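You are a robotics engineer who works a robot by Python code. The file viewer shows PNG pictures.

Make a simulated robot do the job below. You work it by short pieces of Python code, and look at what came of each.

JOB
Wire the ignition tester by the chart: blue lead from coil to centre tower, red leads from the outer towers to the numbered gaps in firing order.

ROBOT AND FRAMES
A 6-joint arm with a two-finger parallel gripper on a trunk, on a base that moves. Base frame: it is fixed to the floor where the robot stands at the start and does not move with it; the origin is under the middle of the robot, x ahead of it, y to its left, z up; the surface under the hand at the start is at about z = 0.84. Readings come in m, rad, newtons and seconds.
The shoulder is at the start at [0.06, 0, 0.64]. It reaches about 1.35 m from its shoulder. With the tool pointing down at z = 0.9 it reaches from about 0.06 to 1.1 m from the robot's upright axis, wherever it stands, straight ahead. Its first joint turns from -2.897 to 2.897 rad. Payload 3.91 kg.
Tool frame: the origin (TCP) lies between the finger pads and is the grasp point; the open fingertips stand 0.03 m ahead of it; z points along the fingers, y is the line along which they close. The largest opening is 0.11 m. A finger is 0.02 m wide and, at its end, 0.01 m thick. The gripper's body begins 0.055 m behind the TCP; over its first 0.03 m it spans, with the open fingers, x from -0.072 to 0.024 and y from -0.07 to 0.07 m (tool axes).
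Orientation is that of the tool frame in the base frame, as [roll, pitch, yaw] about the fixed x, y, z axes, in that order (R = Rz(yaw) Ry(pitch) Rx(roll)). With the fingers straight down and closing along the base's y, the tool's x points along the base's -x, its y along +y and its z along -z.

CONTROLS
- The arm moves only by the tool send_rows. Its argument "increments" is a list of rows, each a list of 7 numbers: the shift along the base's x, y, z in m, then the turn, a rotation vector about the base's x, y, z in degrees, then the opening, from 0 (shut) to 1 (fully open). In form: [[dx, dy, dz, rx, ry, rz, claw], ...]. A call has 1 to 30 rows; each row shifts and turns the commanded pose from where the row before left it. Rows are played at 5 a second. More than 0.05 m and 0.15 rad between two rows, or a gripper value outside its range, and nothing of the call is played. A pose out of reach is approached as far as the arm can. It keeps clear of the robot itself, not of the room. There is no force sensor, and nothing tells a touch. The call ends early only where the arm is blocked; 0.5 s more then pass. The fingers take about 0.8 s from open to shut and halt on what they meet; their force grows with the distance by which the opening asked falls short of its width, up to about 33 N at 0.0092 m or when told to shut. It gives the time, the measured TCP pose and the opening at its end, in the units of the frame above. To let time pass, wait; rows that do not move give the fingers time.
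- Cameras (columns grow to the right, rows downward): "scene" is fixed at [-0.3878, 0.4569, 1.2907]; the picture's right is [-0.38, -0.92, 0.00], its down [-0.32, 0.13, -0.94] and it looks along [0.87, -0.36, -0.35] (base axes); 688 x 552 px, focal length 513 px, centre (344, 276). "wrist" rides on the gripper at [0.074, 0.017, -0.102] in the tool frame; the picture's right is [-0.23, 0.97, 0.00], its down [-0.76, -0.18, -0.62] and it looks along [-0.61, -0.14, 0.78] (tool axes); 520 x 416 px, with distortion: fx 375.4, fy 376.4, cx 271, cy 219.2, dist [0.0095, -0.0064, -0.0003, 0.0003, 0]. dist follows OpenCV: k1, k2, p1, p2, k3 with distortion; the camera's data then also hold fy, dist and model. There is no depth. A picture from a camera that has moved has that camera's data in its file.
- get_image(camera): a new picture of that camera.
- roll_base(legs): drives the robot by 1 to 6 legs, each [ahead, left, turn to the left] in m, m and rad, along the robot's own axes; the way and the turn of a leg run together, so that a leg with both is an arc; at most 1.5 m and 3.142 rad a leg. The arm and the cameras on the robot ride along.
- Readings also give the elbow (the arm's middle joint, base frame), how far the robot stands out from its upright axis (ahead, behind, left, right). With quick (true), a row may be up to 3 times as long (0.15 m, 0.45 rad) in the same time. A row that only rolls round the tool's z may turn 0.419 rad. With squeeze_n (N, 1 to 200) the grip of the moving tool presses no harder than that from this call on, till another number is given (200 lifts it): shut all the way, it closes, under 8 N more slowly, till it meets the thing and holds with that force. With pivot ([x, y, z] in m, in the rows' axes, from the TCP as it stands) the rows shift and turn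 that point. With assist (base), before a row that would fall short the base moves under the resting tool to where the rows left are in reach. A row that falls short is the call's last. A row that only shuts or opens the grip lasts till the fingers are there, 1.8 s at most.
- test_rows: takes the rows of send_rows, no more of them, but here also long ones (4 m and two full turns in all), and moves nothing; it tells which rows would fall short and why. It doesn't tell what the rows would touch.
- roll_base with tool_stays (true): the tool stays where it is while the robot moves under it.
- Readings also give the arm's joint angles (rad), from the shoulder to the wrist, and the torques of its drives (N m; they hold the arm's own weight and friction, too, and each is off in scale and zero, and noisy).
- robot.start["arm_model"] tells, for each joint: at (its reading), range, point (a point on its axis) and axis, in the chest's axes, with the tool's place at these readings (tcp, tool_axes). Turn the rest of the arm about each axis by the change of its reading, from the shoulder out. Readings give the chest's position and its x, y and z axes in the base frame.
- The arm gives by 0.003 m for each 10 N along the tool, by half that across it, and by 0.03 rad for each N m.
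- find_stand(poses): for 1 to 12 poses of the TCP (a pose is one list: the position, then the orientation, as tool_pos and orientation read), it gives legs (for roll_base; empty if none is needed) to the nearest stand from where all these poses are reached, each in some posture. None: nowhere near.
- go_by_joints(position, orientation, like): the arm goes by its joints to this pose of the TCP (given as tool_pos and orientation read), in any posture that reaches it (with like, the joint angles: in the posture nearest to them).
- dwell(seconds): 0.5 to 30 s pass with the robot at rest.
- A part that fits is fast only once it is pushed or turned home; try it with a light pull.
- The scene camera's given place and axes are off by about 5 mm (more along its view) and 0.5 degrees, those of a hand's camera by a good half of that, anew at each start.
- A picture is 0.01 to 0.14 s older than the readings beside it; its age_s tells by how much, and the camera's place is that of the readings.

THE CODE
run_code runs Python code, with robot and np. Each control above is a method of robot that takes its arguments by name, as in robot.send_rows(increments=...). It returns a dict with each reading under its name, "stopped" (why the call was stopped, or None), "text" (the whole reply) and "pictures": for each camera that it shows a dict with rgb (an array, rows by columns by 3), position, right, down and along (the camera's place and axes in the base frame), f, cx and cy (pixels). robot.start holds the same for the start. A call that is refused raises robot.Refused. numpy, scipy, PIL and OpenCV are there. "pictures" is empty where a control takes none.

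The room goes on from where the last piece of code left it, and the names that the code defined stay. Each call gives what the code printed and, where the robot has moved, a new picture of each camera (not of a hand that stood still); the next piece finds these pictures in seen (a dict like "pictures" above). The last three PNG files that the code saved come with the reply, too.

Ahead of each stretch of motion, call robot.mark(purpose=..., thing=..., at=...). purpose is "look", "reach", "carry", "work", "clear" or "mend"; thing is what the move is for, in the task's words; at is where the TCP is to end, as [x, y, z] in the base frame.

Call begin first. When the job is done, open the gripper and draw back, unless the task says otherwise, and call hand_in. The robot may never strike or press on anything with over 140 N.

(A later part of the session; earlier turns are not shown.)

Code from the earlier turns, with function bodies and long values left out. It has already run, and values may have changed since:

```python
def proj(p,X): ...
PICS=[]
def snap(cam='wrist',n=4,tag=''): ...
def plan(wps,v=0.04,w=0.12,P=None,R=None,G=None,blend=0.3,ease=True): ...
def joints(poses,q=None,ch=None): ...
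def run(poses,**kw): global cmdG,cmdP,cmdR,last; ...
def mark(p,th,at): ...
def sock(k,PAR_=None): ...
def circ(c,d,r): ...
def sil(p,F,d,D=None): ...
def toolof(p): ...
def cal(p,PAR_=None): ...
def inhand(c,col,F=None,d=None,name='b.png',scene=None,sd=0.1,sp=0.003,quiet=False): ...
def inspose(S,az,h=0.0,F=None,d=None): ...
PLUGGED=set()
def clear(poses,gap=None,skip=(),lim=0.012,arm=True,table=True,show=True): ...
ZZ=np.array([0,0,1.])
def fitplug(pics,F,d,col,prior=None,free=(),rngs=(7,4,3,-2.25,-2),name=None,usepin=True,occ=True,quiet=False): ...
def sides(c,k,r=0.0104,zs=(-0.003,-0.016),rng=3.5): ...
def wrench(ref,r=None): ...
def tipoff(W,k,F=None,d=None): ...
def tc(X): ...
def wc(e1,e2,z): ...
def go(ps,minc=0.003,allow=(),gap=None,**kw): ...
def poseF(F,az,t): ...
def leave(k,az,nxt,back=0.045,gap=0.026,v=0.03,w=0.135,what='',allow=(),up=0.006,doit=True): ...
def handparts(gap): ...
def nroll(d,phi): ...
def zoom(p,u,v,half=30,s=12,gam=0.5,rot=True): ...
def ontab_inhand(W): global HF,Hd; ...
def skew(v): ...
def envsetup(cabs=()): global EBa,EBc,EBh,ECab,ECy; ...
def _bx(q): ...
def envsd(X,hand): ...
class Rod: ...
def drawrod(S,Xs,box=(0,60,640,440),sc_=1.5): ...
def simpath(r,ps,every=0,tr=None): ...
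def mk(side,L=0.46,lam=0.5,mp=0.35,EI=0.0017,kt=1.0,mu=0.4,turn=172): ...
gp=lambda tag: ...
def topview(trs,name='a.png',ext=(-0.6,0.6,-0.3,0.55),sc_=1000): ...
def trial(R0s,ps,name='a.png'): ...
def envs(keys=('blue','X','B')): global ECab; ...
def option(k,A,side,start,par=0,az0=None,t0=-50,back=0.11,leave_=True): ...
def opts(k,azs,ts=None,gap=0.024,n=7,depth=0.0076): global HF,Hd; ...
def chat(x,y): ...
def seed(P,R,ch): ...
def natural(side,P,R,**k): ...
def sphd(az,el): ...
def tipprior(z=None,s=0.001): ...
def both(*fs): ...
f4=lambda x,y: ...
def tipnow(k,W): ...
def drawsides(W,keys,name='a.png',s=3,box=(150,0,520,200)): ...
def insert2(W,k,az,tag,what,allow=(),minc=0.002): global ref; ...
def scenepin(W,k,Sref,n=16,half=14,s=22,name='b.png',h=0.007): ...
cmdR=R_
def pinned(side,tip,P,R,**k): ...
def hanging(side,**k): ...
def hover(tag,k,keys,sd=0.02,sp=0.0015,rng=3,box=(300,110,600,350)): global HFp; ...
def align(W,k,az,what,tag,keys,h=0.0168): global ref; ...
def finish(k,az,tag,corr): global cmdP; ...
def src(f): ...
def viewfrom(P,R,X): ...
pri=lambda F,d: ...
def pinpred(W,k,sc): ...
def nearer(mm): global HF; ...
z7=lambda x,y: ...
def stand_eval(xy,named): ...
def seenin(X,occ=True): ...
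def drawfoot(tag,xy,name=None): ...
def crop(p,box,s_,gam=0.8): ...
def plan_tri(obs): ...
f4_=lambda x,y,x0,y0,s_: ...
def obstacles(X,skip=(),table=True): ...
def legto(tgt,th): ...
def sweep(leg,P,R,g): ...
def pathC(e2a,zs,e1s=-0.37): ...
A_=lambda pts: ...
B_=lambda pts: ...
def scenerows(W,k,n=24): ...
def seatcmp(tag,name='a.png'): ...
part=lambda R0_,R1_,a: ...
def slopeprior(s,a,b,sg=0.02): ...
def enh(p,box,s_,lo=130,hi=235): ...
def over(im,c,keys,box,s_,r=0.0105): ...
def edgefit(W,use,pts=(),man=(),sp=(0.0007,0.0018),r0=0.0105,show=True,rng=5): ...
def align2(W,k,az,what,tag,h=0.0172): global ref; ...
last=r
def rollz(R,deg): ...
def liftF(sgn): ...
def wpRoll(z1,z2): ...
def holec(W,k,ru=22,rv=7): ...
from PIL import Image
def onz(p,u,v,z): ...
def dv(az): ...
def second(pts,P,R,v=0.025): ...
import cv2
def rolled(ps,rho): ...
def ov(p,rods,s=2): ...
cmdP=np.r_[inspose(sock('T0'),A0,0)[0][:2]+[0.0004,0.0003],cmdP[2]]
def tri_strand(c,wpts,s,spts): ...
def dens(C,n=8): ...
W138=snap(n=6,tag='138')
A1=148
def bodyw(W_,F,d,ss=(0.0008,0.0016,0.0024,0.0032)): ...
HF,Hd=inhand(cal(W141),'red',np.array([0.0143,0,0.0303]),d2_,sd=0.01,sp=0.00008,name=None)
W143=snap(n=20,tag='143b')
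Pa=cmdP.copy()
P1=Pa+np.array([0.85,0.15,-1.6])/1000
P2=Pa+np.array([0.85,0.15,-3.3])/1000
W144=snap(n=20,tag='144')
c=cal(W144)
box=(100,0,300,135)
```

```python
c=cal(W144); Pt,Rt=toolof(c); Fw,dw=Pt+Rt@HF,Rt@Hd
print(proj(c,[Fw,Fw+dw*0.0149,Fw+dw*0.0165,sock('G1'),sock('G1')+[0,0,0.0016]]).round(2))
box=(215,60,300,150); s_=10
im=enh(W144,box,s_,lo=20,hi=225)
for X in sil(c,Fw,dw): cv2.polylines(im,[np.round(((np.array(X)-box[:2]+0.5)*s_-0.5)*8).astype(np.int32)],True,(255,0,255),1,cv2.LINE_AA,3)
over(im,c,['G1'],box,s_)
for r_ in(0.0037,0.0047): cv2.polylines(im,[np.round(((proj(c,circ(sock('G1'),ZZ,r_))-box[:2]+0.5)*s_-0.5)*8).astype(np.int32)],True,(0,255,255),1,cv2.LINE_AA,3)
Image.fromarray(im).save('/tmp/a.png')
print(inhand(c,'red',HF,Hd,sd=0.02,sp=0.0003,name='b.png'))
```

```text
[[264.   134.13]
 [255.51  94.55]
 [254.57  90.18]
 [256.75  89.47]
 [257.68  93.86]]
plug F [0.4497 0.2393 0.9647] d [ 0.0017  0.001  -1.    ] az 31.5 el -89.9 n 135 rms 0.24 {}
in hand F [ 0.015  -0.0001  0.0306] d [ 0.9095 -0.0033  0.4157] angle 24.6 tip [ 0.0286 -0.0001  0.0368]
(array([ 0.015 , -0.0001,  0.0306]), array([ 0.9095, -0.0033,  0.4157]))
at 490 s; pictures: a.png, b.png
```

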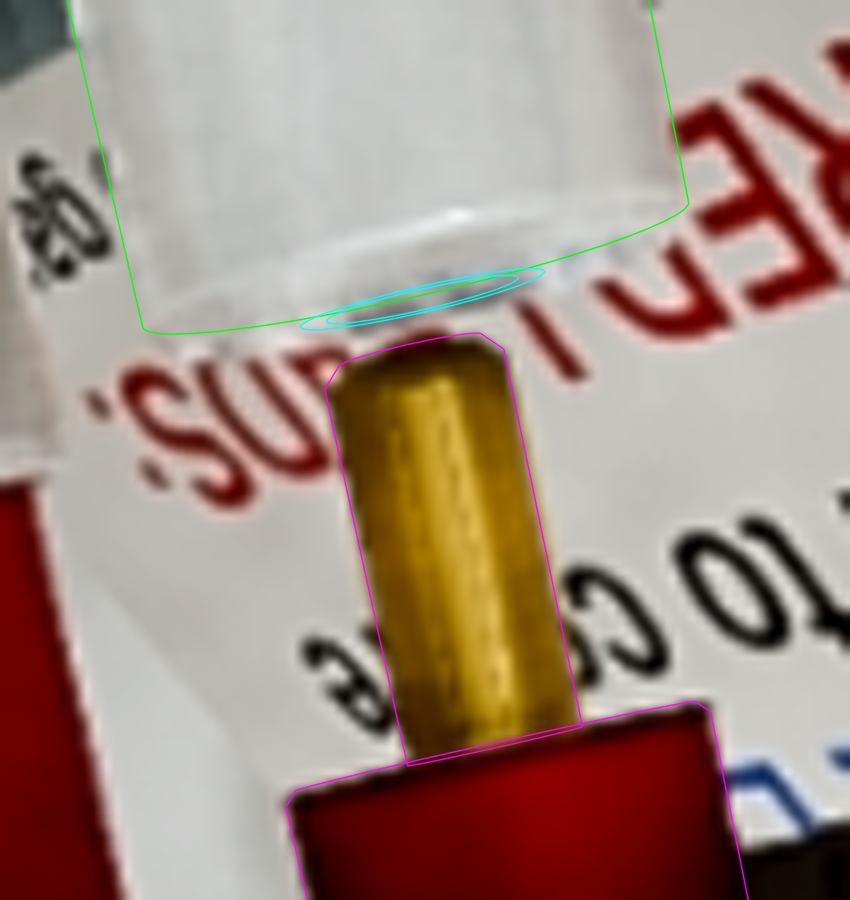

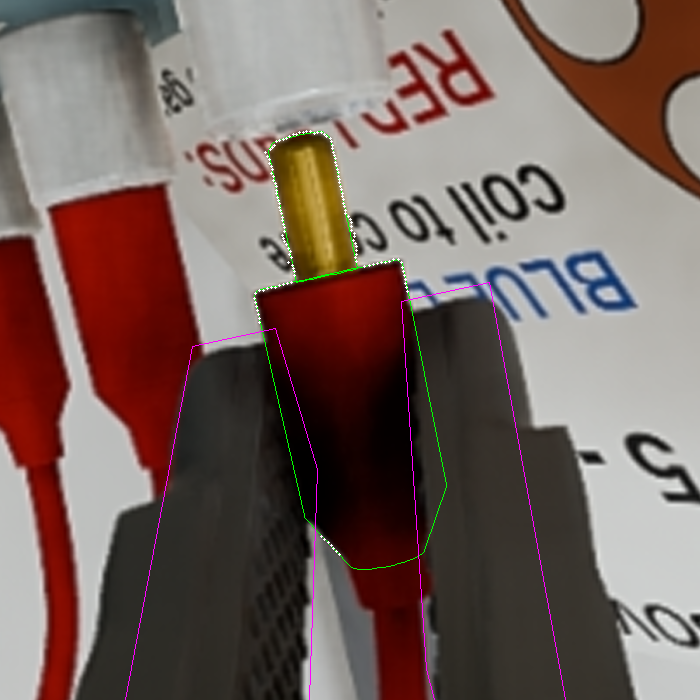

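```python
W145=finish('G1',A1,'145',[0.4,0.7])
if W145['tag']=='145':
    seatcmp('145')
    Image.fromarray(np.array(crop(W145,(60,60,340,200),4,0.8))).save('/tmp/c.png')
```

```text
t 491.2 stopped None pos [0.4333 0.2527 0.982 ] err mm [0.6 0.  2.2] rot err deg [ 0.12 -0.   -0.38] gap 0.0148 q [-61.  11.  98. -66.  84. 109.]
force [-1.5  0.4  3.6] face mm 7.6
t 492.4 stopped None pos [0.432  0.2524 0.9743] err mm [0.5 0.6 8.4] rot err deg [-0.05 -0.51 -0.35] gap 0.0148 q [-61.  12.  99. -67.  83. 111.]
force [ 0.3 -2.8 17.3]
G1 tip - hole mm [  1.4  -0.3 -14.6] face z 0.3 axis [ 0.009 -0.002 -1.   ]
t 493.3 stopped None pos [0.4337 0.2521 0.9734] err mm [ 2.2  0.3 -3.2] rot err deg [ 0.16  0.65 -0.44] gap 0.0148 q [-61.  12.  99. -66.  83. 110.]
force [ -3.6  -1.7 -11. ]
G1 tip - hole mm [  1.4   0.4 -15.2] face z -0.3 axis [-0.011  0.002 -1.   ]
tower [0.7324 2.7749]
fingers [-0.1483  0.5077]
[[166 175 180 158 116 114  96  82 103 122 122 119 116 114 113 112 110 105 102  98]
 [168 178 182 157 111  99  62  19  12  14  11  10   8   8   9   9   9   8   7   6]
 [166 176 180 154 107  94  57  14   4   6   2   0   0   1   1   1   1   1   1   1]]
[[177 184 165 138 137 112  71  73 100 117 119 117 116 115 114 113 112 109 105 101]
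 [178 185 164 134 129  93  31   6   9  13  11   9   9   9  10  10   9   9   8   7]
 [176 183 160 129 122  85  23   1   2   4   1   0   1   0   0   0   1   1   1   0]]
at 493 s; pictures: scene, wrist, b.png, a.png, c.png
```

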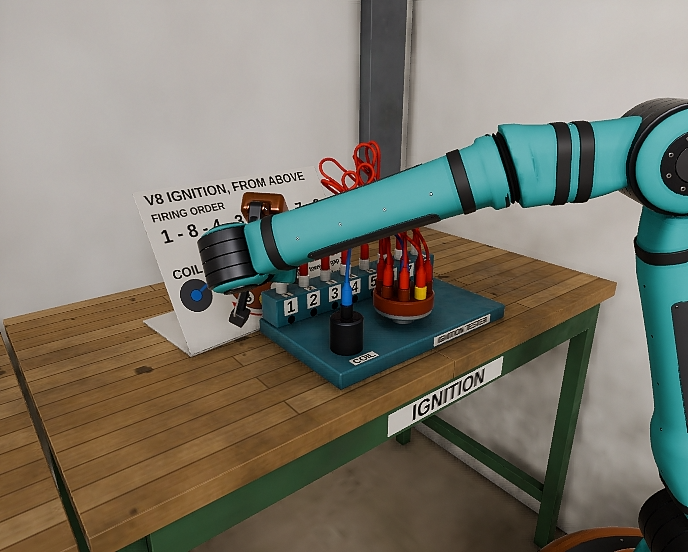

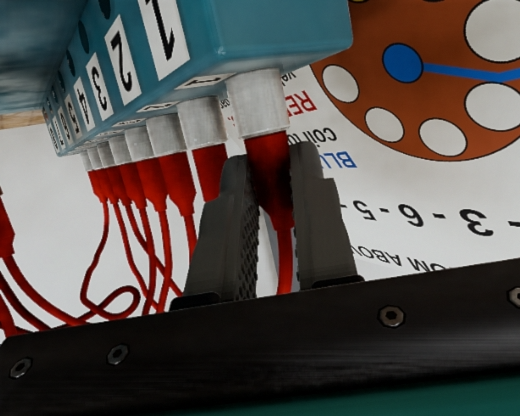

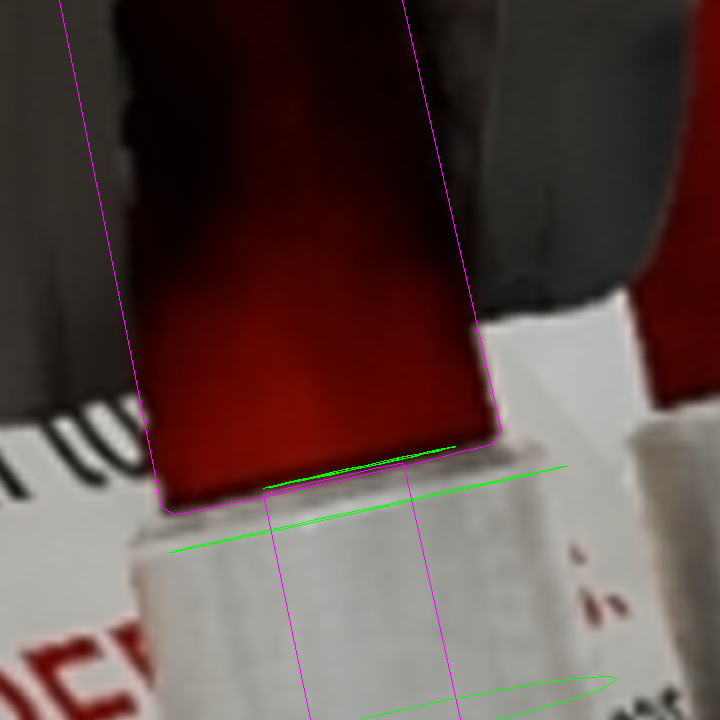

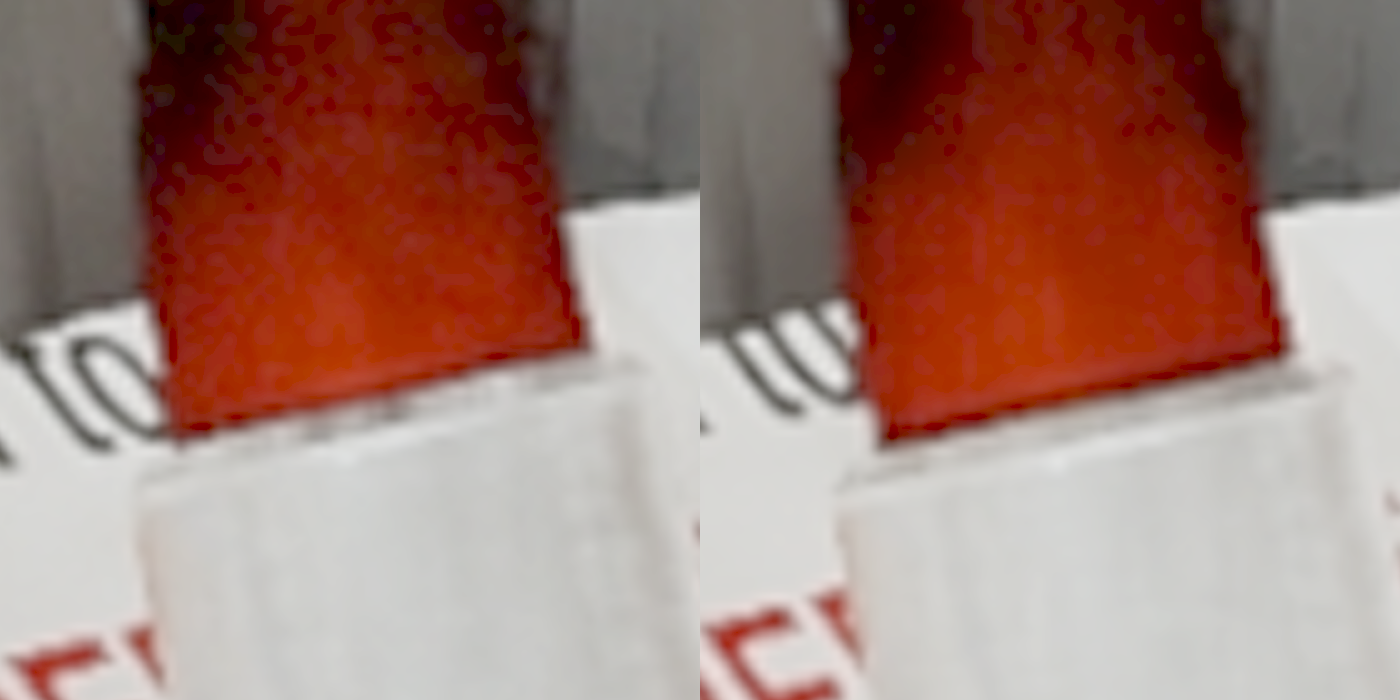

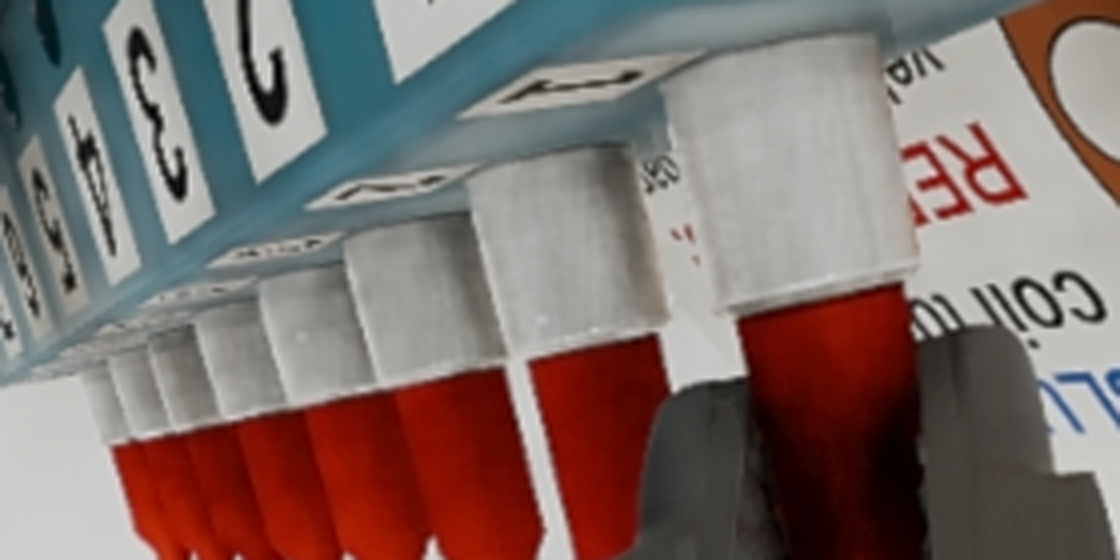

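```python
PLUGGED.add('G1')
Pf,Rf=poseF(wc(-0.29,-0.10,1.13),166,-52)
nxt=[(*poseF(wc(-0.275,0.03,1.03),154,-62),0.6),(Pf,Rf,1.0)]
ps=leave('G1',A1,nxt,back=0.045,gap=0.030,up=0.012)
for p,q in zip(ps,np.degrees(joints(ps)).round(0)): print(tc(p[0])[:2].round(3),p[0][2].round(3),round(p[2]*110,1),q)
b=clear(ps,lim=0.04)
mark('clear','plug in gap 1; hand away from the tester',Pf)
r=go(ps[:5],allow=[('tip','plugG1'),('tip','G1')],minc=0.0015)
W146=snap(n=10,tag='146')
Image.fromarray(np.array(crop(W146,(40,20,400,260),3,0.8))).save('/tmp/a.png')
psrest=ps[5:]
```

```text
[-0.191  0.125] 0.975 0 [-61.  11.  99. -67.  83. 110.]
[-0.191  0.125] 0.975 30.0 [-61.  11.  99. -67.  83. 110.]
[-0.202  0.115] 0.979 30.0 [-62.  11.  99. -66.  84. 110.]
[-0.213  0.105] 0.983 30.0 [-63.  11.  99. -66.  85. 110.]
[-0.224  0.095] 0.987 30.0 [-65.  11.  98. -65.  87. 110.]
[-0.239  0.076] 1.003 38.4 [-66.  10.  97. -64.  88. 109.]
[-0.254  0.058] 1.02 46.7 [-68.  10.  96. -63.  89. 107.]
[-0.269  0.039] 1.036 55.1 [-70.   9.  95. -62.  90. 106.]
[-0.283  0.021] 1.053 63.5 [-72.   8.  94. -61.  91. 104.]
[-0.29 -0.  ] 1.07 71.4 [-74.   7.  93. -60.  91. 102.]
[-0.291 -0.023] 1.088 79.1 [-75.   5.  93. -58.  92. 100.]
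[-0.293 -0.045] 1.106 86.8 [-77.   3.  93. -57.  92.  98.]
[-0.294 -0.068] 1.125 94.6 [-79.   2.  92. -55.  93.  96.]
[-0.296 -0.09 ] 1.143 102.3 [-80.   0.  91. -54.  93.  94.]
[-0.298 -0.113] 1.161 110.0 [-82.  -1.  90. -52.  94.  92.]
close: tip-plugG1 -1.1@0, tip-G1 5.3@0, finger-plugG1 8.2@0, finger-G1 20.3@0, tip-plugG2 20.3@1, tip-G2 26.8@1, tip-bar 30.5@1, tip-~F 31.2@1, orange-~F 38.7@0
close: tip-plugG1 -1.1@0, tip-G1 5.3@0, finger-plugG1 8.2@0
t 495.1 stopped None pos [0.3955 0.2773 0.9888] err mm [2.2 1.6 2.2] rot err deg [-0.04  0.23 -0.32] gap 0.0302 q [-65.  12.  98. -65.  87. 110.]
at 495 s; pictures: scene, wrist, a.png
```

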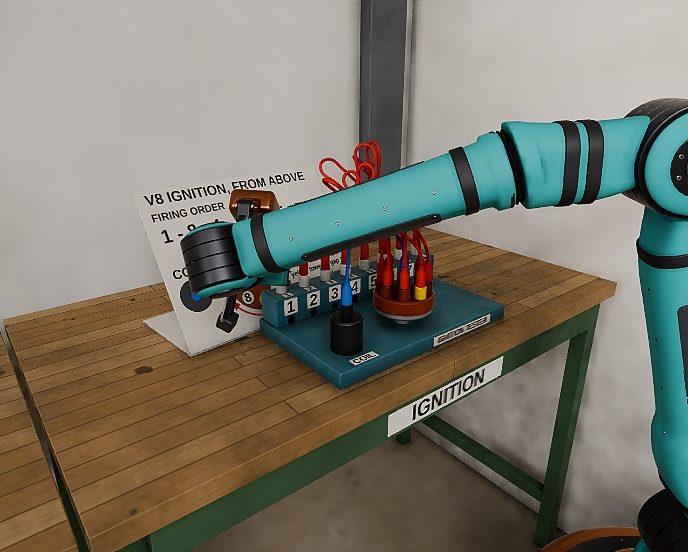

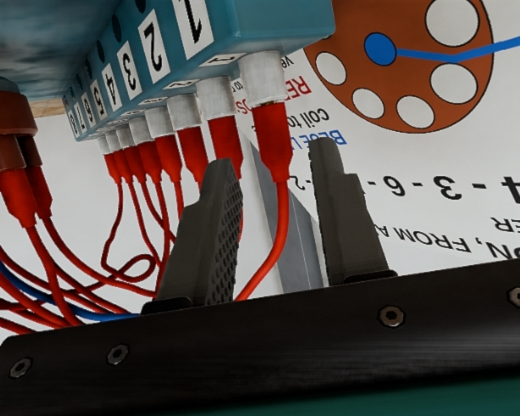

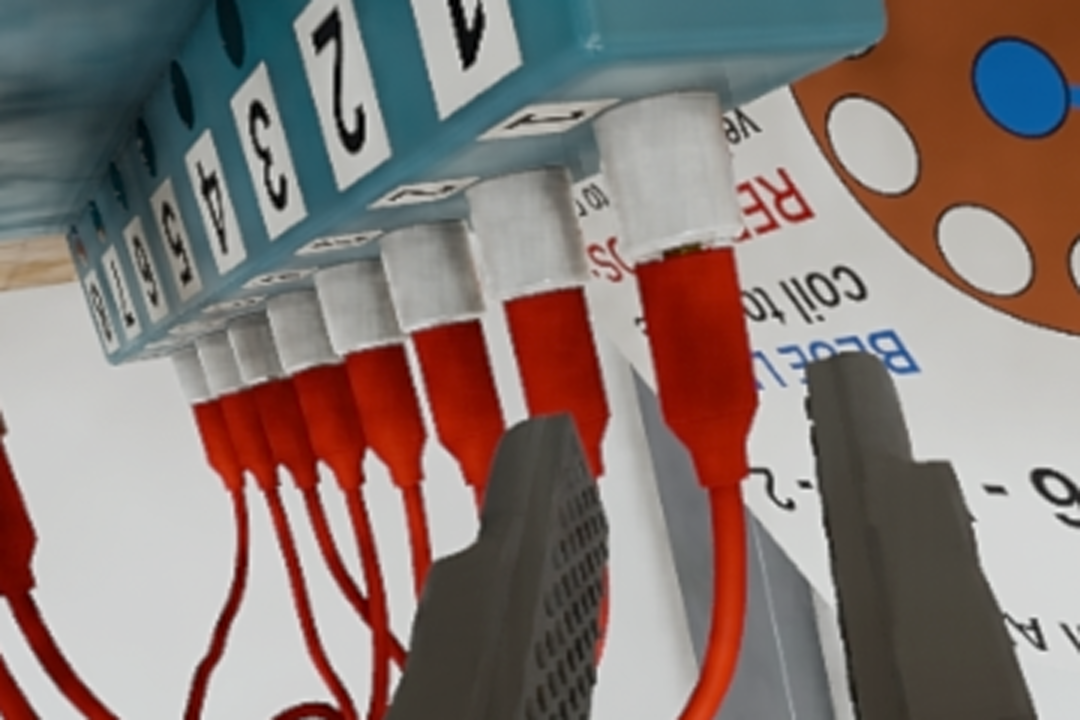

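```python
W146=snap(n=20,tag='146b'); c=cal(W146)
edgefit(W146,use=[('G1',1),('G2',1),('G3',1),('G4',1)],rng=6)
c=cal(W146); print(c['position'])
ims=[]
for k in ['G1','G2','G3']:
    u,v=proj(c,sock(k))[0]; print(k,u,v,np.linalg.norm(sock(k)-c['position'])); ims.append(zoom(W146,u,v+6,half=26,s=10,gam=0.7))
Image.fromarray(np.hstack(ims)).save('/tmp/a.png')
for k in ['G1','G2','G3']:
    F,d,_=fitplug([c],sock(k)+[0,0,0.0005],np.array([0,0,-1.]),'red',lambda F,d,k=k:[(F[0]-sock(k)[0])/0.0005,(F[1]-sock(k)[1])/0.0005,d[0]/0.02,d[1]/0.02],name='b.png' if k=='G1' else None)
    print(k,((F-sock(k))*1000).round(2))
print(W146['rgb'][96:108,262:274].astype(int).sum(2))
```

```text
G1/1 -0.02 g0.3; G2/1 0.78 g0.5; G3/1 -0.21 g0.8; G4/1 -0.02 g0.9; 
 [-0.07  0.11 -0.4  -0.37 -2.72 -0.55 10.5 ] +- [0.3  0.7  0.69]
[0.2967 0.36   0.9599]
G1 266.08754154424656 102.90782418045045 0.19474162221769314
G2 219.87766610236184 117.60464799456139 0.23690002710072464
G3 187.73051021117237 127.8083411190563 0.28156333673238876
plug F [0.4501 0.2405 0.949 ] d [ 0.0066  0.0191 -0.9998] az 70.9 el -88.8 n 127 rms 0.20 {}
G1 [0.23 0.22 0.87]
plug F [0.4641 0.1926 0.9481] d [ 0.0064  0.0086 -0.9999] az 53.1 el -89.4 n 90 rms 0.17 {}
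G2 [ 0.26  0.13 -0.05]
plug F [0.4779 0.1448 0.9482] d [ 0.0106  0.0101 -0.9999] az 43.4 el -89.2 n 86 rms 0.16 {}
G3 [0.15 0.15 0.05]
[[479 475 475 478 484 488 498 514 526 537 536 531]
 [478 474 472 478 491 519 567 601 579 560 546 540]
 [483 485 497 522 543 557 559 555 538 525 502 498]
 [534 527 528 536 538 532 518 509 498 507 498 488]
 [536 543 554 560 556 524 503 481 441 403 345 364]
 [546 557 556 540 488 347 271 254 220 174 132 211]
 [463 396 293 238 208 143 107  92  93  80  91 201]
 [185 153  92  63  75 130 138  94  94  84  79  97]
 [ 47  64  63  68  79 123 104  90  91  93  96 101]
 [ 60  70  76  81  90 107 112 115 122 132 137 139]
 [ 84  99 108 114 122 135 143 142 139 140 142 138]
 [111 123 130 133 135 142 147 143 143 140 140 139]]
at 495 s; pictures: a.png, b.png
```

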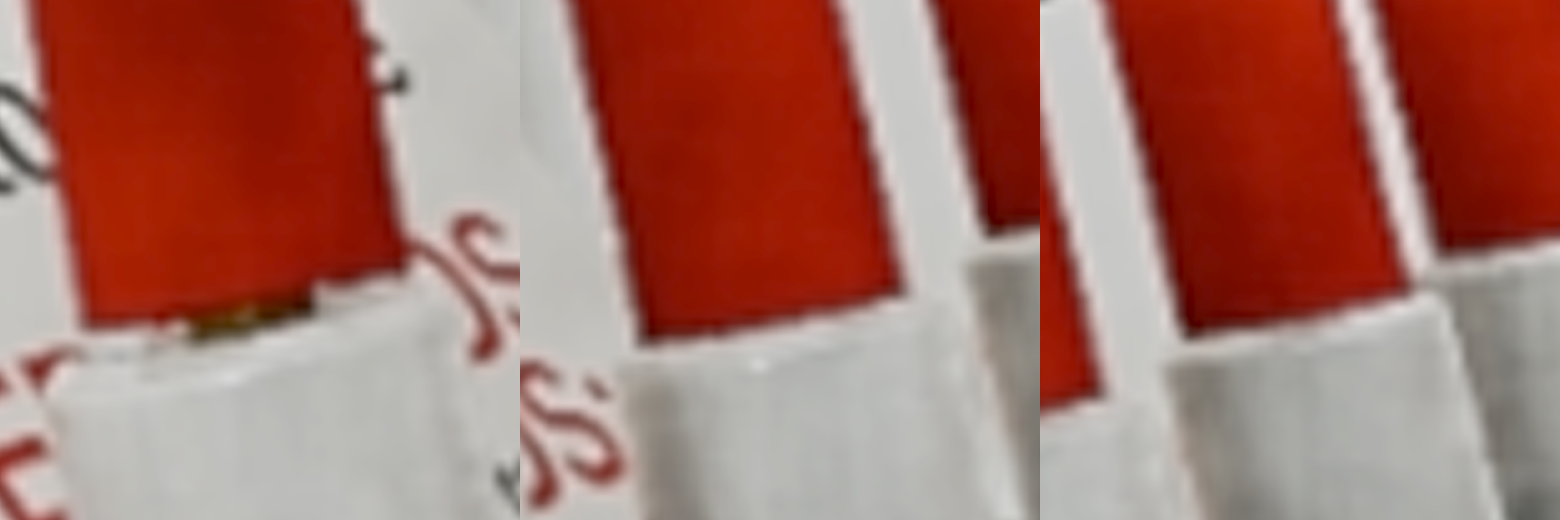

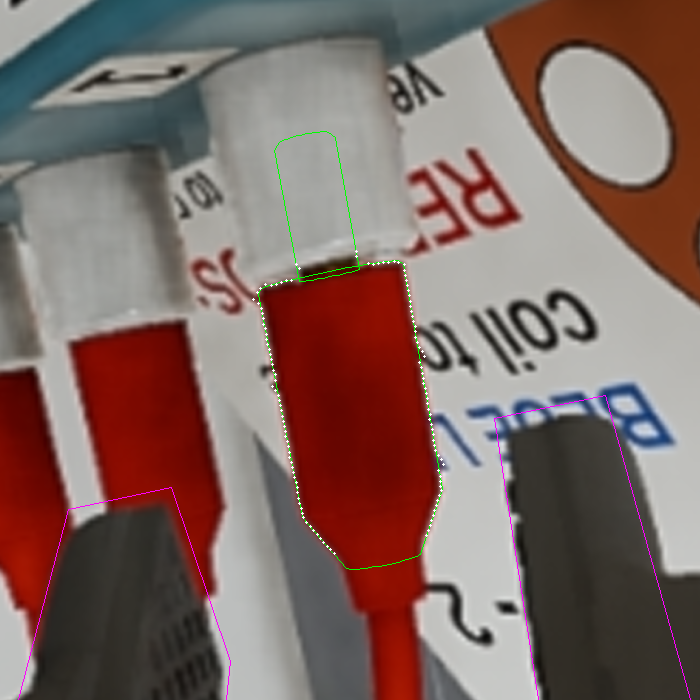

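```python
def height(W,k,col='red',name=None):
    c=cal(W)
    F,d,_=fitplug([c],sock(k)+[0,0,0.0003],np.array([0,0,-1.]),col,lambda F,d,k=k:[(F[0]-sock(k)[0])/0.0005,(F[1]-sock(k)[1])/0.0005,d[0]/0.02,d[1]/0.02],name=name,quiet=True)
    return ((F-sock(k))*1000).round(2)
edgefit(W138,use=[('T0',0),('T0',1),('T1',0),('T1',1),('T7',1)],rng=7)
c=cal(W138); print(c['position'])
ims=[]
for k in ['T7','T0','T1','T2']:
    u,v=proj(c,sock(k))[0]; ims.append(zoom(W138,u,v,half=24,s=9,gam=0.55))
c2=cal(W146); ims2=[]
for k in ['G4','G6','T3','T4']:
    u,v=proj(c2,sock(k))[0]; print(k,u,v)
    u=np.clip(u,25,494); ims2.append(zoom(W146,u,v,half=24,s=9,gam=0.55))
Image.fromarray(np.vstack([np.hstack(ims),np.hstack(ims2)])).save('/tmp/a.png')
for k in ['T7','T0','T1','T2']:
    try: print(k,height(W138,k))
    except Exception as e: print(k,e)
for k in ['G1','G2','G3','G4']:
    print(k,height(W146,k))
```

```text
T0/0 -0.07 g0.7; T0/1 -0.09 g0.5; T1/0 0.01 g0.4; T1/1 -0.04 g0.8; T7/1 0.07 g0.7; 
 [ 0.44 -0.21  0.62  0.14  0.98  0.25 10.45] +- [0.36 0.7  0.38]
[0.1374 0.0069 0.9578]
G4 164.06643627005838 135.30937381919694
G6 131.5531046778884 145.60333656718112
T3 8.221440533778036 170.15059678345227
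T4 27.156591677426803 167.55626298493553
T7 [-0.06 -0.07 -1.02]
T0 [ 0.07 -0.09 -1.15]
T1 [ 0.02 -0.13 -1.26]
T2 [ 0.07 -0.33 -1.96]
G1 [0.23 0.22 0.87]
G2 [ 0.26  0.13 -0.05]
G3 [0.16 0.15 0.05]
G4 [-0.11 -0.1   0.09]
at 495 s; pictures: a.png
```

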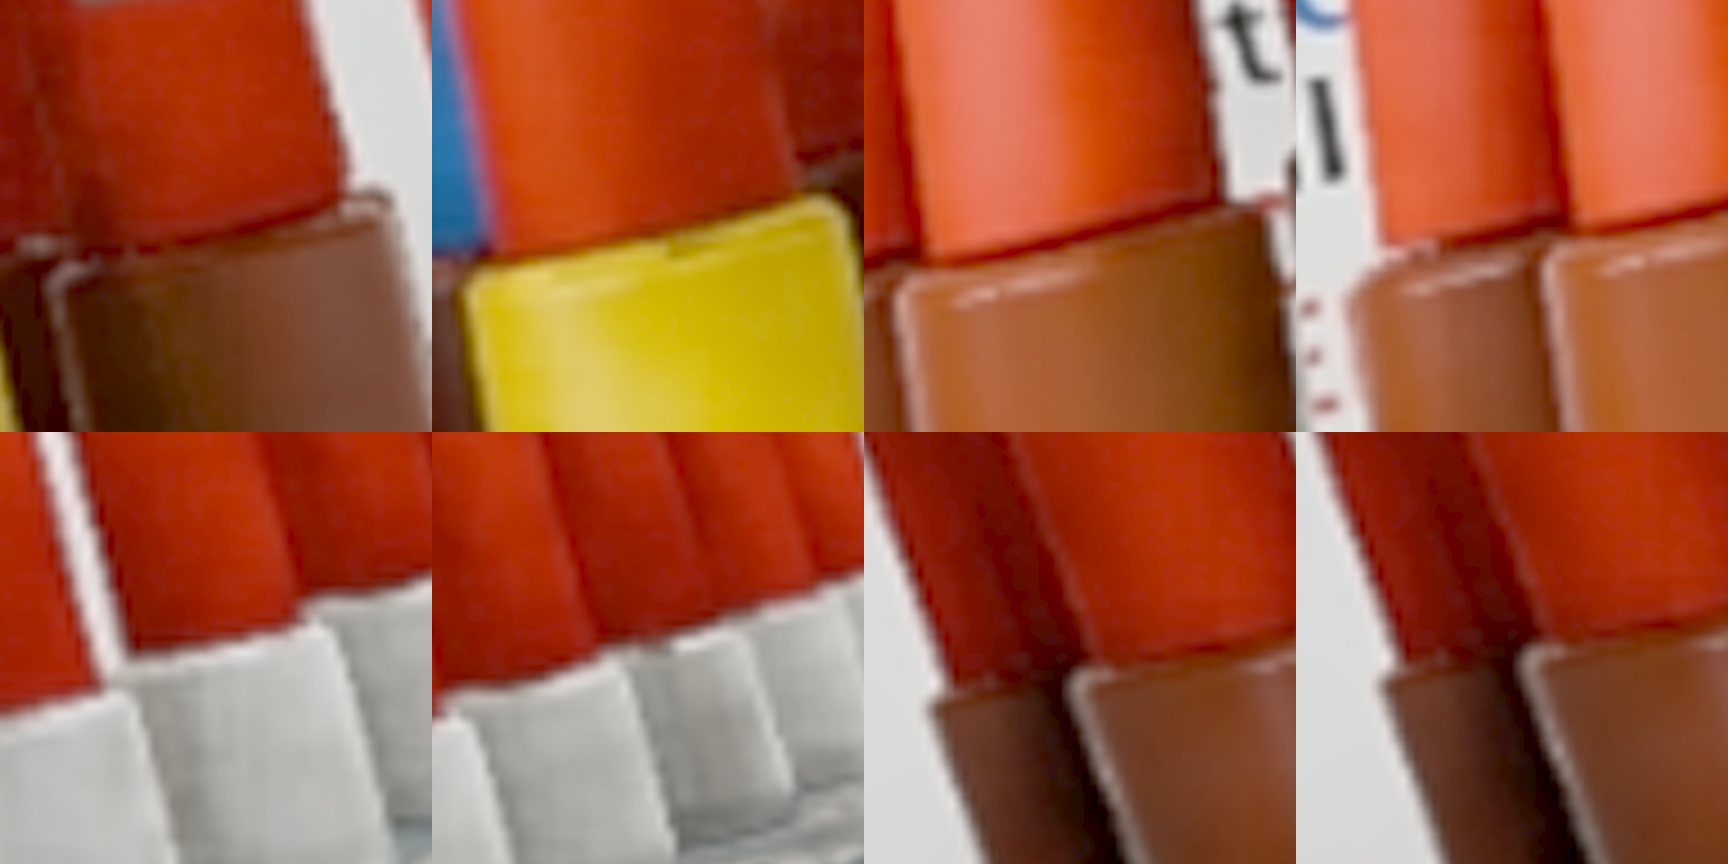

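```python
print(len(PICS)); 
wr=[p for p in PICS if p['rgb'].shape[1]==520]
print([p['tag'] for p in wr][-90:])
def cands(k,dz=0.016):
    out=[]
    for i,p in enumerate(wr):
        try: c=cal(p)
        except Exception: continue
        v=sock(k)-c['position']; L=np.linalg.norm(v)
        if abs(v[2])>dz or v@np.array(c['along'])<0.05: continue
        u,w=proj(c,sock(k))[0]
        if 12<u<508 and 12<w<260: out.append((i,p['tag'],round(L,2),round(-v[2]*1000),int(u),int(w)))
    return out
for k in ['G6','G5','G7','G8']: print(k,cands(k)[-22:])
```

```text
293
['t6s3', 't6s4', 'h1p', 'h1g', 'h1c', 'h1c2', 'h1c3', 'h1c4', 'h1c5', 'h1c6', 'h1c7', 'g8h', 'g8h2', 'g8sp', 'g8s', 'g8s2', 'g8s3p', 'g8s3', 'w88', 'w89', 'w90', 'w92', 'w93', 'w94p', 'w94', 'w95', 'w96', 'w97', 'w99', 'w100', 'w101', 'w102', 'w103p', 'w103', 'w105', 'w106', 'w107', 'w107b', 'w108', 'w109x', 'w109y', 'w109z', 'w110p', 'w110', 'w111', 'w112', 'w113', 'w114', 'w115', 'w116', 'w117', 'w118', 'w119p', 'w119', 'w121', 'w122', 'w123', 'w124', 'w125', 'w126', 'w127p', 'w127', 'w128', '128b', '129', '130', '131', '', '132', '133', '134', '135x', '136x', '137p', '137', '137b', '138', '139', '140', '141', '141b', '142', '142b', '143', '143b', '144', '145p', '145', '146', '146b']
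G6 [(122, 'w108', np.float64(0.3), 11, 209, 118), (123, 'w109x', np.float64(0.3), 4, 209, 122), (124, 'w109y', np.float64(0.3), 4, 209, 122), (125, 'w109z', np.float64(0.3), 2, 211, 128), (126, 'w110p', np.float64(0.3), -9, 212, 138), (127, 'w110', np.float64(0.3), -7, 213, 142), (136, 'w119p', np.float64(0.31), -2, 140, 155), (137, 'w119', np.float64(0.31), 3, 138, 162), (143, 'w126', np.float64(0.34), 14, 145, 133), (144, 'w127p', np.float64(0.34), -5, 150, 151), (145, 'w127', np.float64(0.34), -2, 151, 153), (155, '135x', np.float64(0.35), 12, 224, 120), (156, '136x', np.float64(0.35), 10, 227, 129), (157, '137p', np.float64(0.35), -1, 227, 135), (158, '137', np.float64(0.35), 3, 229, 139), (159, '137b', np.float64(0.35), 3, 229, 139), (160, '138', np.float64(0.38), 10, 235, 131), (169, '144', np.float64(0.38), 15, 109, 146), (170, '145p', np.float64(0.38), -4, 112, 162), (171, '145', np.float64(0.38), -1, 113, 165), (172, '146', np.float64(0.42), 12, 130, 145), (173, '146b', np.float64(0.42), 12, 131, 145)]
G5 [(122, 'w108', np.float64(0.25), 11, 219, 113), (123, 'w109x', np.float64(0.25), 4, 219, 119), (124, 'w109y', np.float64(0.25), 4, 219, 119), (125, 'w109z', np.float64(0.25), 2, 221, 125), (126, 'w110p', np.float64(0.25), -9, 222, 139), (127, 'w110', np.float64(0.25), -7, 223, 142), (136, 'w119p', np.float64(0.32), -2, 202, 142), (137, 'w119', np.float64(0.32), 3, 201, 149), (143, 'w126', np.float64(0.29), 14, 159, 127), (144, 'w127p', np.float64(0.29), -5, 165, 149), (145, 'w127', np.float64(0.29), -2, 166, 150), (155, '135x', np.float64(0.33), 12, 279, 107), (156, '136x', np.float64(0.33), 10, 281, 117), (157, '137p', np.float64(0.33), -1, 281, 123), (158, '137', np.float64(0.33), 3, 283, 127), (159, '137b', np.float64(0.33), 3, 283, 127), (160, '138', np.float64(0.37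), 10, 284, 120), (169, '144', np.float64(0.33), 15, 122, 141), (170, '145p', np.float64(0.33), -4, 126, 159), (171, '145', np.float64(0.33), -1, 127, 162), (172, '146', np.float64(0.37), 12, 144, 141), (173, '146b', np.float64(0.37), 12, 145, 141)]
G7 [(122, 'w108', np.float64(0.35), 11, 202, 121), (123, 'w109x', np.float64(0.35), 4, 202, 124), (124, 'w109y', np.float64(0.35), 4, 202, 124), (125, 'w109z', np.float64(0.35), 2, 203, 130), (126, 'w110p', np.float64(0.35), -9, 204, 138), (127, 'w110', np.float64(0.35), -7, 205, 142), (136, 'w119p', np.float64(0.32), -2, 71, 170), (137, 'w119', np.float64(0.31), 3, 69, 176), (143, 'w126', np.float64(0.39), 14, 134, 137), (144, 'w127p', np.float64(0.39), -5, 139, 153), (145, 'w127', np.float64(0.39), -2, 140, 155), (155, '135x', np.float64(0.36), 12, 174, 132), (156, '136x', np.float64(0.36), 10, 177, 140), (157, '137p', np.float64(0.36), -1, 177, 146), (158, '137', np.float64(0.36), 3, 179, 150), (159, '137b', np.float64(0.36), 3, 179, 150), (160, '138', np.float64(0.4), 10, 190, 141), (169, '144', np.float64(0.43), 15, 98, 150), (170, '145p', np.float64(0.43), -4, 101, 164), (171, '145', np.float64(0.43), -1, 102, 167), (172, '146', np.float64(0.47), 12, 118, 149), (173, '146b', np.float64(0.47), 12, 119, 149)]
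G8 [(120, 'w107', np.float64(0.4), 12, 195, 118), (121, 'w107b', np.float64(0.4), 11, 196, 119), (122, 'w108', np.float64(0.4), 11, 197, 124), (123, 'w109x', np.float64(0.4), 4, 197, 126), (124, 'w109y', np.float64(0.4), 4, 197, 126), (125, 'w109z', np.float64(0.39), 2, 198, 131), (126, 'w110p', np.float64(0.4), -9, 199, 138), (127, 'w110', np.float64(0.4), -7, 200, 142), (143, 'w126', np.float64(0.44), 14, 126, 141), (144, 'w127p', np.float64(0.44), -5, 130, 154), (145, 'w127', np.float64(0.44), -2, 131, 156), (155, '135x', np.float64(0.39), 12, 127, 142), (156, '136x', np.float64(0.39), 10, 130, 150), (157, '137p', np.float64(0.39), -1, 130, 156), (158, '137', np.float64(0.39), 3, 133, 160), (159, '137b', np.float64(0.39), 3, 133, 160), (160, '138', np.float64(0.42), 10, 147, 151), (169, '144', np.float64(0.48), 15, 89, 154), (170, '145p', np.float64(0.48), -4, 92, 166), (171, '145', np.float64(0.48), -1, 93, 169), (172, '146', np.float64(0.52), 12, 108, 152), (173, '146b', np.float64(0.52), 12, 110, 152)]
at 495 s; pictures: none, as the robot has not moved
```

```python
def tile(tag,k,hw=32,hh=16,s=9):
    p=gp(tag); u,v=proj(cal(p),sock(k))[0]
    M=cv2.getRotationMatrix2D((float(u),float(v)),180-11.8,s); M[:,2]+=[hw*s-u,hh*s-v]
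    im=cv2.warpAffine(p['rgb'],M,(2*hw*s,2*hh*s),flags=cv2.INTER_CUBIC); im=(255*(im/255.)**0.75).astype(np.uint8).copy()
    cv2.putText(im,tag+' '+k,(5,20),0,0.7,(0,255,255),2); return im
tags=['w108','w109z','w110','w126','w127','144','145','146b','w119']
Image.fromarray(np.vstack([np.hstack([tile(t,'G6') for t in tags[i:i+3]]) for i in(0,3,6)])).save('/tmp/a.png')
L=cands('G6',0.03); print([(x[1],float(x[2]),x[3]) for x in L if x[2]<0.28])
```

```text
[('g6bp', 0.15, 3), ('g6b', 0.15, 4), ('g6c', 0.2, 12), ('t4bp', 0.23, 10), ('t4b', 0.22, 11), ('g4bp', 0.25, 2), ('g4b', 0.25, 4), ('g5sp', 0.13, 17), ('g5s', 0.13, 21), ('g7sx', 0.2, 11), ('g7h2', 0.2, 19), ('g7h3', 0.2, 15), ('g7h4', 0.2, 16), ('g7h5', 0.2, 13), ('g7h6', 0.2, 10), ('g7s3p', 0.2, -2), ('g7s3', 0.2, 0), ('t6sx', 0.25, 29), ('t6h2', 0.24, 29), ('t6s2p', 0.24, 15), ('t6s2', 0.24, 18), ('t6s3', 0.24, 19), ('t6s4', 0.24, 13), ('g8h', 0.25, 17), ('g8h2', 0.25, 12), ('g8sp', 0.25, -8), ('g8s', 0.25, -2), ('g8s2', 0.25, -4), ('g8s3p', 0.25, -9), ('g8s3', 0.25, -7)]
at 495 s; pictures: a.png
```

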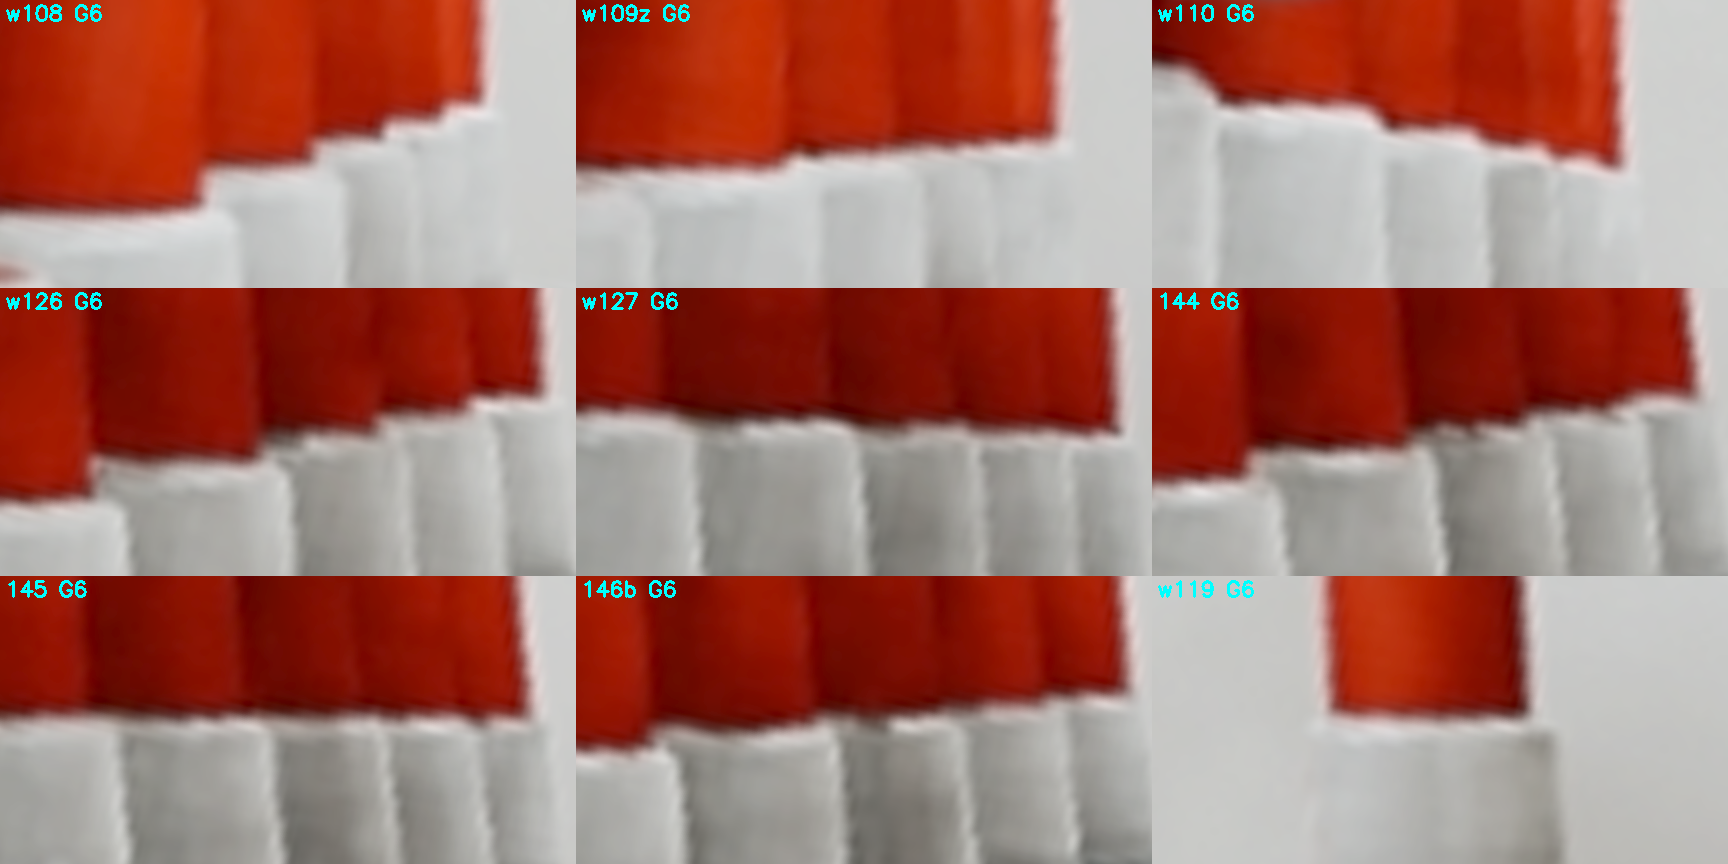

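```python
Pz,Rz=inspose(sock('G1'),A1,0)
print((cmdP-Pz).round(4))
mark('mend','plug in gap 1, pressed home again',Pz)
Pq=Pz+[0,0,-0.0005]
ps=plan([(Pq,Rz,0.026/0.11)],v=0.014,w=0.05,blend=0.1)+[(Pq,Rz,0.026/0.11)]
r=go(ps,allow=[('tip','plugG1'),('tip','G1')],minc=0.0015); ref=last
W147=snap(n=8,tag='147'); c=cal(W147)
edgefit(W147,use=[('G1',1),('G2',1),('G3',1),('G4',1)],rng=7)
c=cal(W147); Pt,Rt=toolof(c)
F,d,_=fitplug([c],sock('G1')+[0,0,0.0009],np.array([0,0,-1.]),'red',lambda F,d:[(F[0]-sock('G1')[0])/0.0004,(F[1]-sock('G1')[1])/0.0004,d[0]/0.02,d[1]/0.02],name='a.png')
print('plug in tool frame',Rt.T@(F-Pt),'before',HF)
```

```text
[-0.0382  0.0238  0.0122]
close: tip-plugG1 4.4@4, tip-G1 5.8@4, finger-plugG1 11.0@4
t 496.8 stopped None pos [0.4327 0.2525 0.9748] err mm [1.2 0.7 0.9] rot err deg [ 0.06  0.5  -0.09] gap 0.0264 q [-61.  11.  99. -66.  83. 110.]
G1/1 0.04 g0.4; G2/1 -0.13 g0.8; G3/1 -0.01 g0.9; G4/1 0.09 g0.8; 
 [-0.51  0.13 -0.13  0.08  0.36  0.07 10.5 ] +- [0.24 0.69 0.57]
plug F [0.4499 0.2404 0.949 ] d [ 0.0179  0.0165 -0.9997] az 42.7 el -88.6 n 153 rms 0.22 {}
plug in tool frame [ 0.0153 -0.0002  0.0307] before [ 0.015  -0.0001  0.0306]
at 497 s; pictures: scene, wrist, a.png
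```

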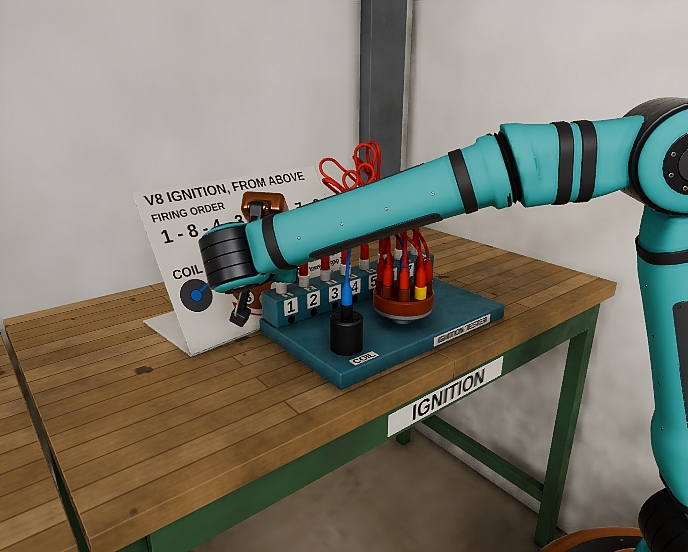

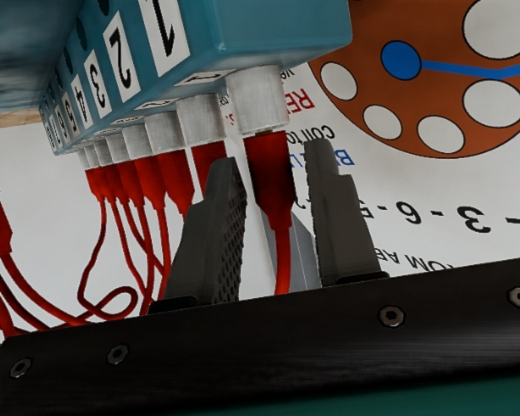

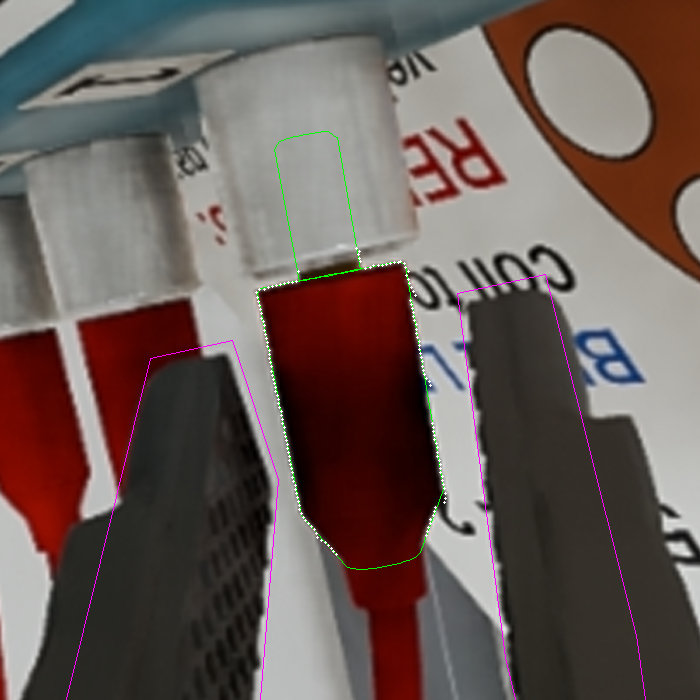

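```python
ps=[(Pq,Rz,0)]+[(Pz+[0,0,z],Rz,0) for z in(-0.003,-0.006,-0.0088,-0.0105,-0.0105)]
r=run(ps); print('force',wrench(ref))
W148p=snap(n=6,tag='148p')
Image.fromarray(np.hstack([zoom(W147,268,140,half=35,s=10,gam=0.45),zoom(W148p,268,140,half=35,s=10,gam=0.45)])).save('/tmp/a.png')
```

```text
t 498.4 stopped None pos [0.431  0.2531 0.9741] err mm [-0.5  1.3 10.2] rot err deg [-0.07 -0.84  0.02] gap 0.0149 q [-61.  12. 100. -67.  83. 111.]
force [ 1.6 -0.4 26.4]
at 498 s; pictures: scene, wrist, a.png
```

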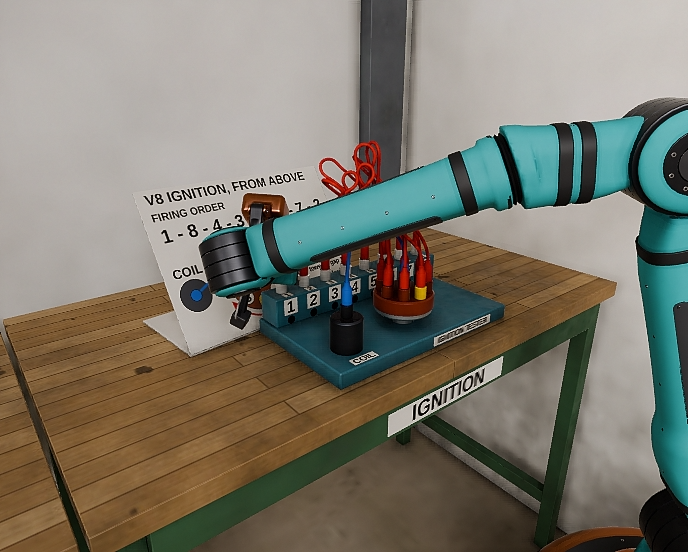

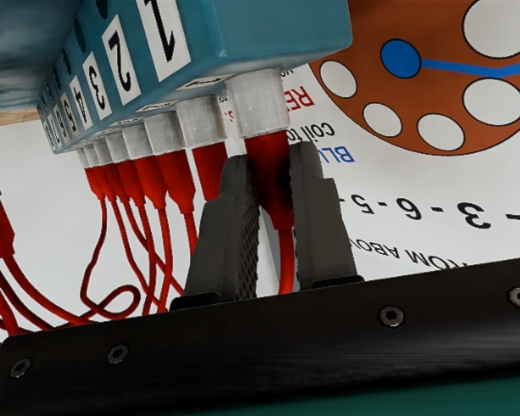

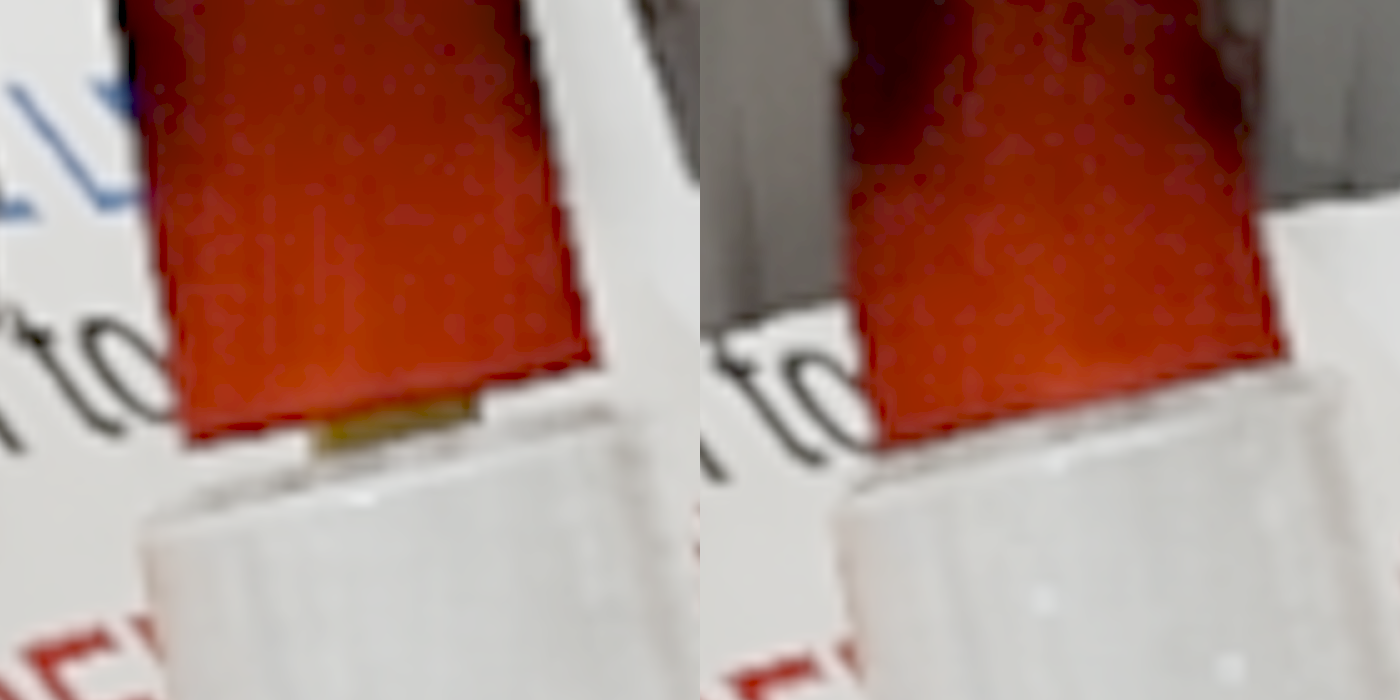

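```python
mark('work','light check pull on the plug in gap 1',Pz)
ps=[(Pz+[0,0,z],Rz,0) for z in(-0.006,-0.002,0.0002,0.0002)]
r=run(ps); print('force',wrench(ref))
W148=snap(n=6,tag='148')
Image.fromarray(np.hstack([zoom(W148p,268,140,half=35,s=10,gam=0.45),zoom(W148,268,140,half=35,s=10,gam=0.45)])).save('/tmp/a.png')
for W in (W148p,W148): print((W['rgb'][126:146,266:271].astype(float).mean(1)).round().astype(int).T)
```

```text
t 499.3 stopped None pos [0.4321 0.2521 0.9739] err mm [ 0.6  0.3 -0.7] rot err deg [ 0.04  0.18 -0.29] gap 0.015 q [-61.  12.  99. -67.  83. 110.]
force [-4.  -1.8 -2.5]
[[163 163 173 180 161 127 129 107  83  97 113 116 114 111 106 102 100  97  96  94]
 [165 164 174 181 160 123 116  75  23  11  12  11  10   9   8   7   6   6   6   6]
 [161 161 172 179 157 118 110  70  18   4   4   2   0   1   0   0   0   0   0   0]]
[[170 172 181 177 162 155 157 106  76  94 109 114 115 113 111 109 108 107 105 104]
 [171 174 183 178 161 151 144  75  18  10  11  10  10   9   9   9   9   8   8   8]
 [169 171 182 176 158 147 140  71  12   4   3   1   2   1   1   0   1   1   1   1]]
at 499 s; pictures: scene, wrist, a.png
```

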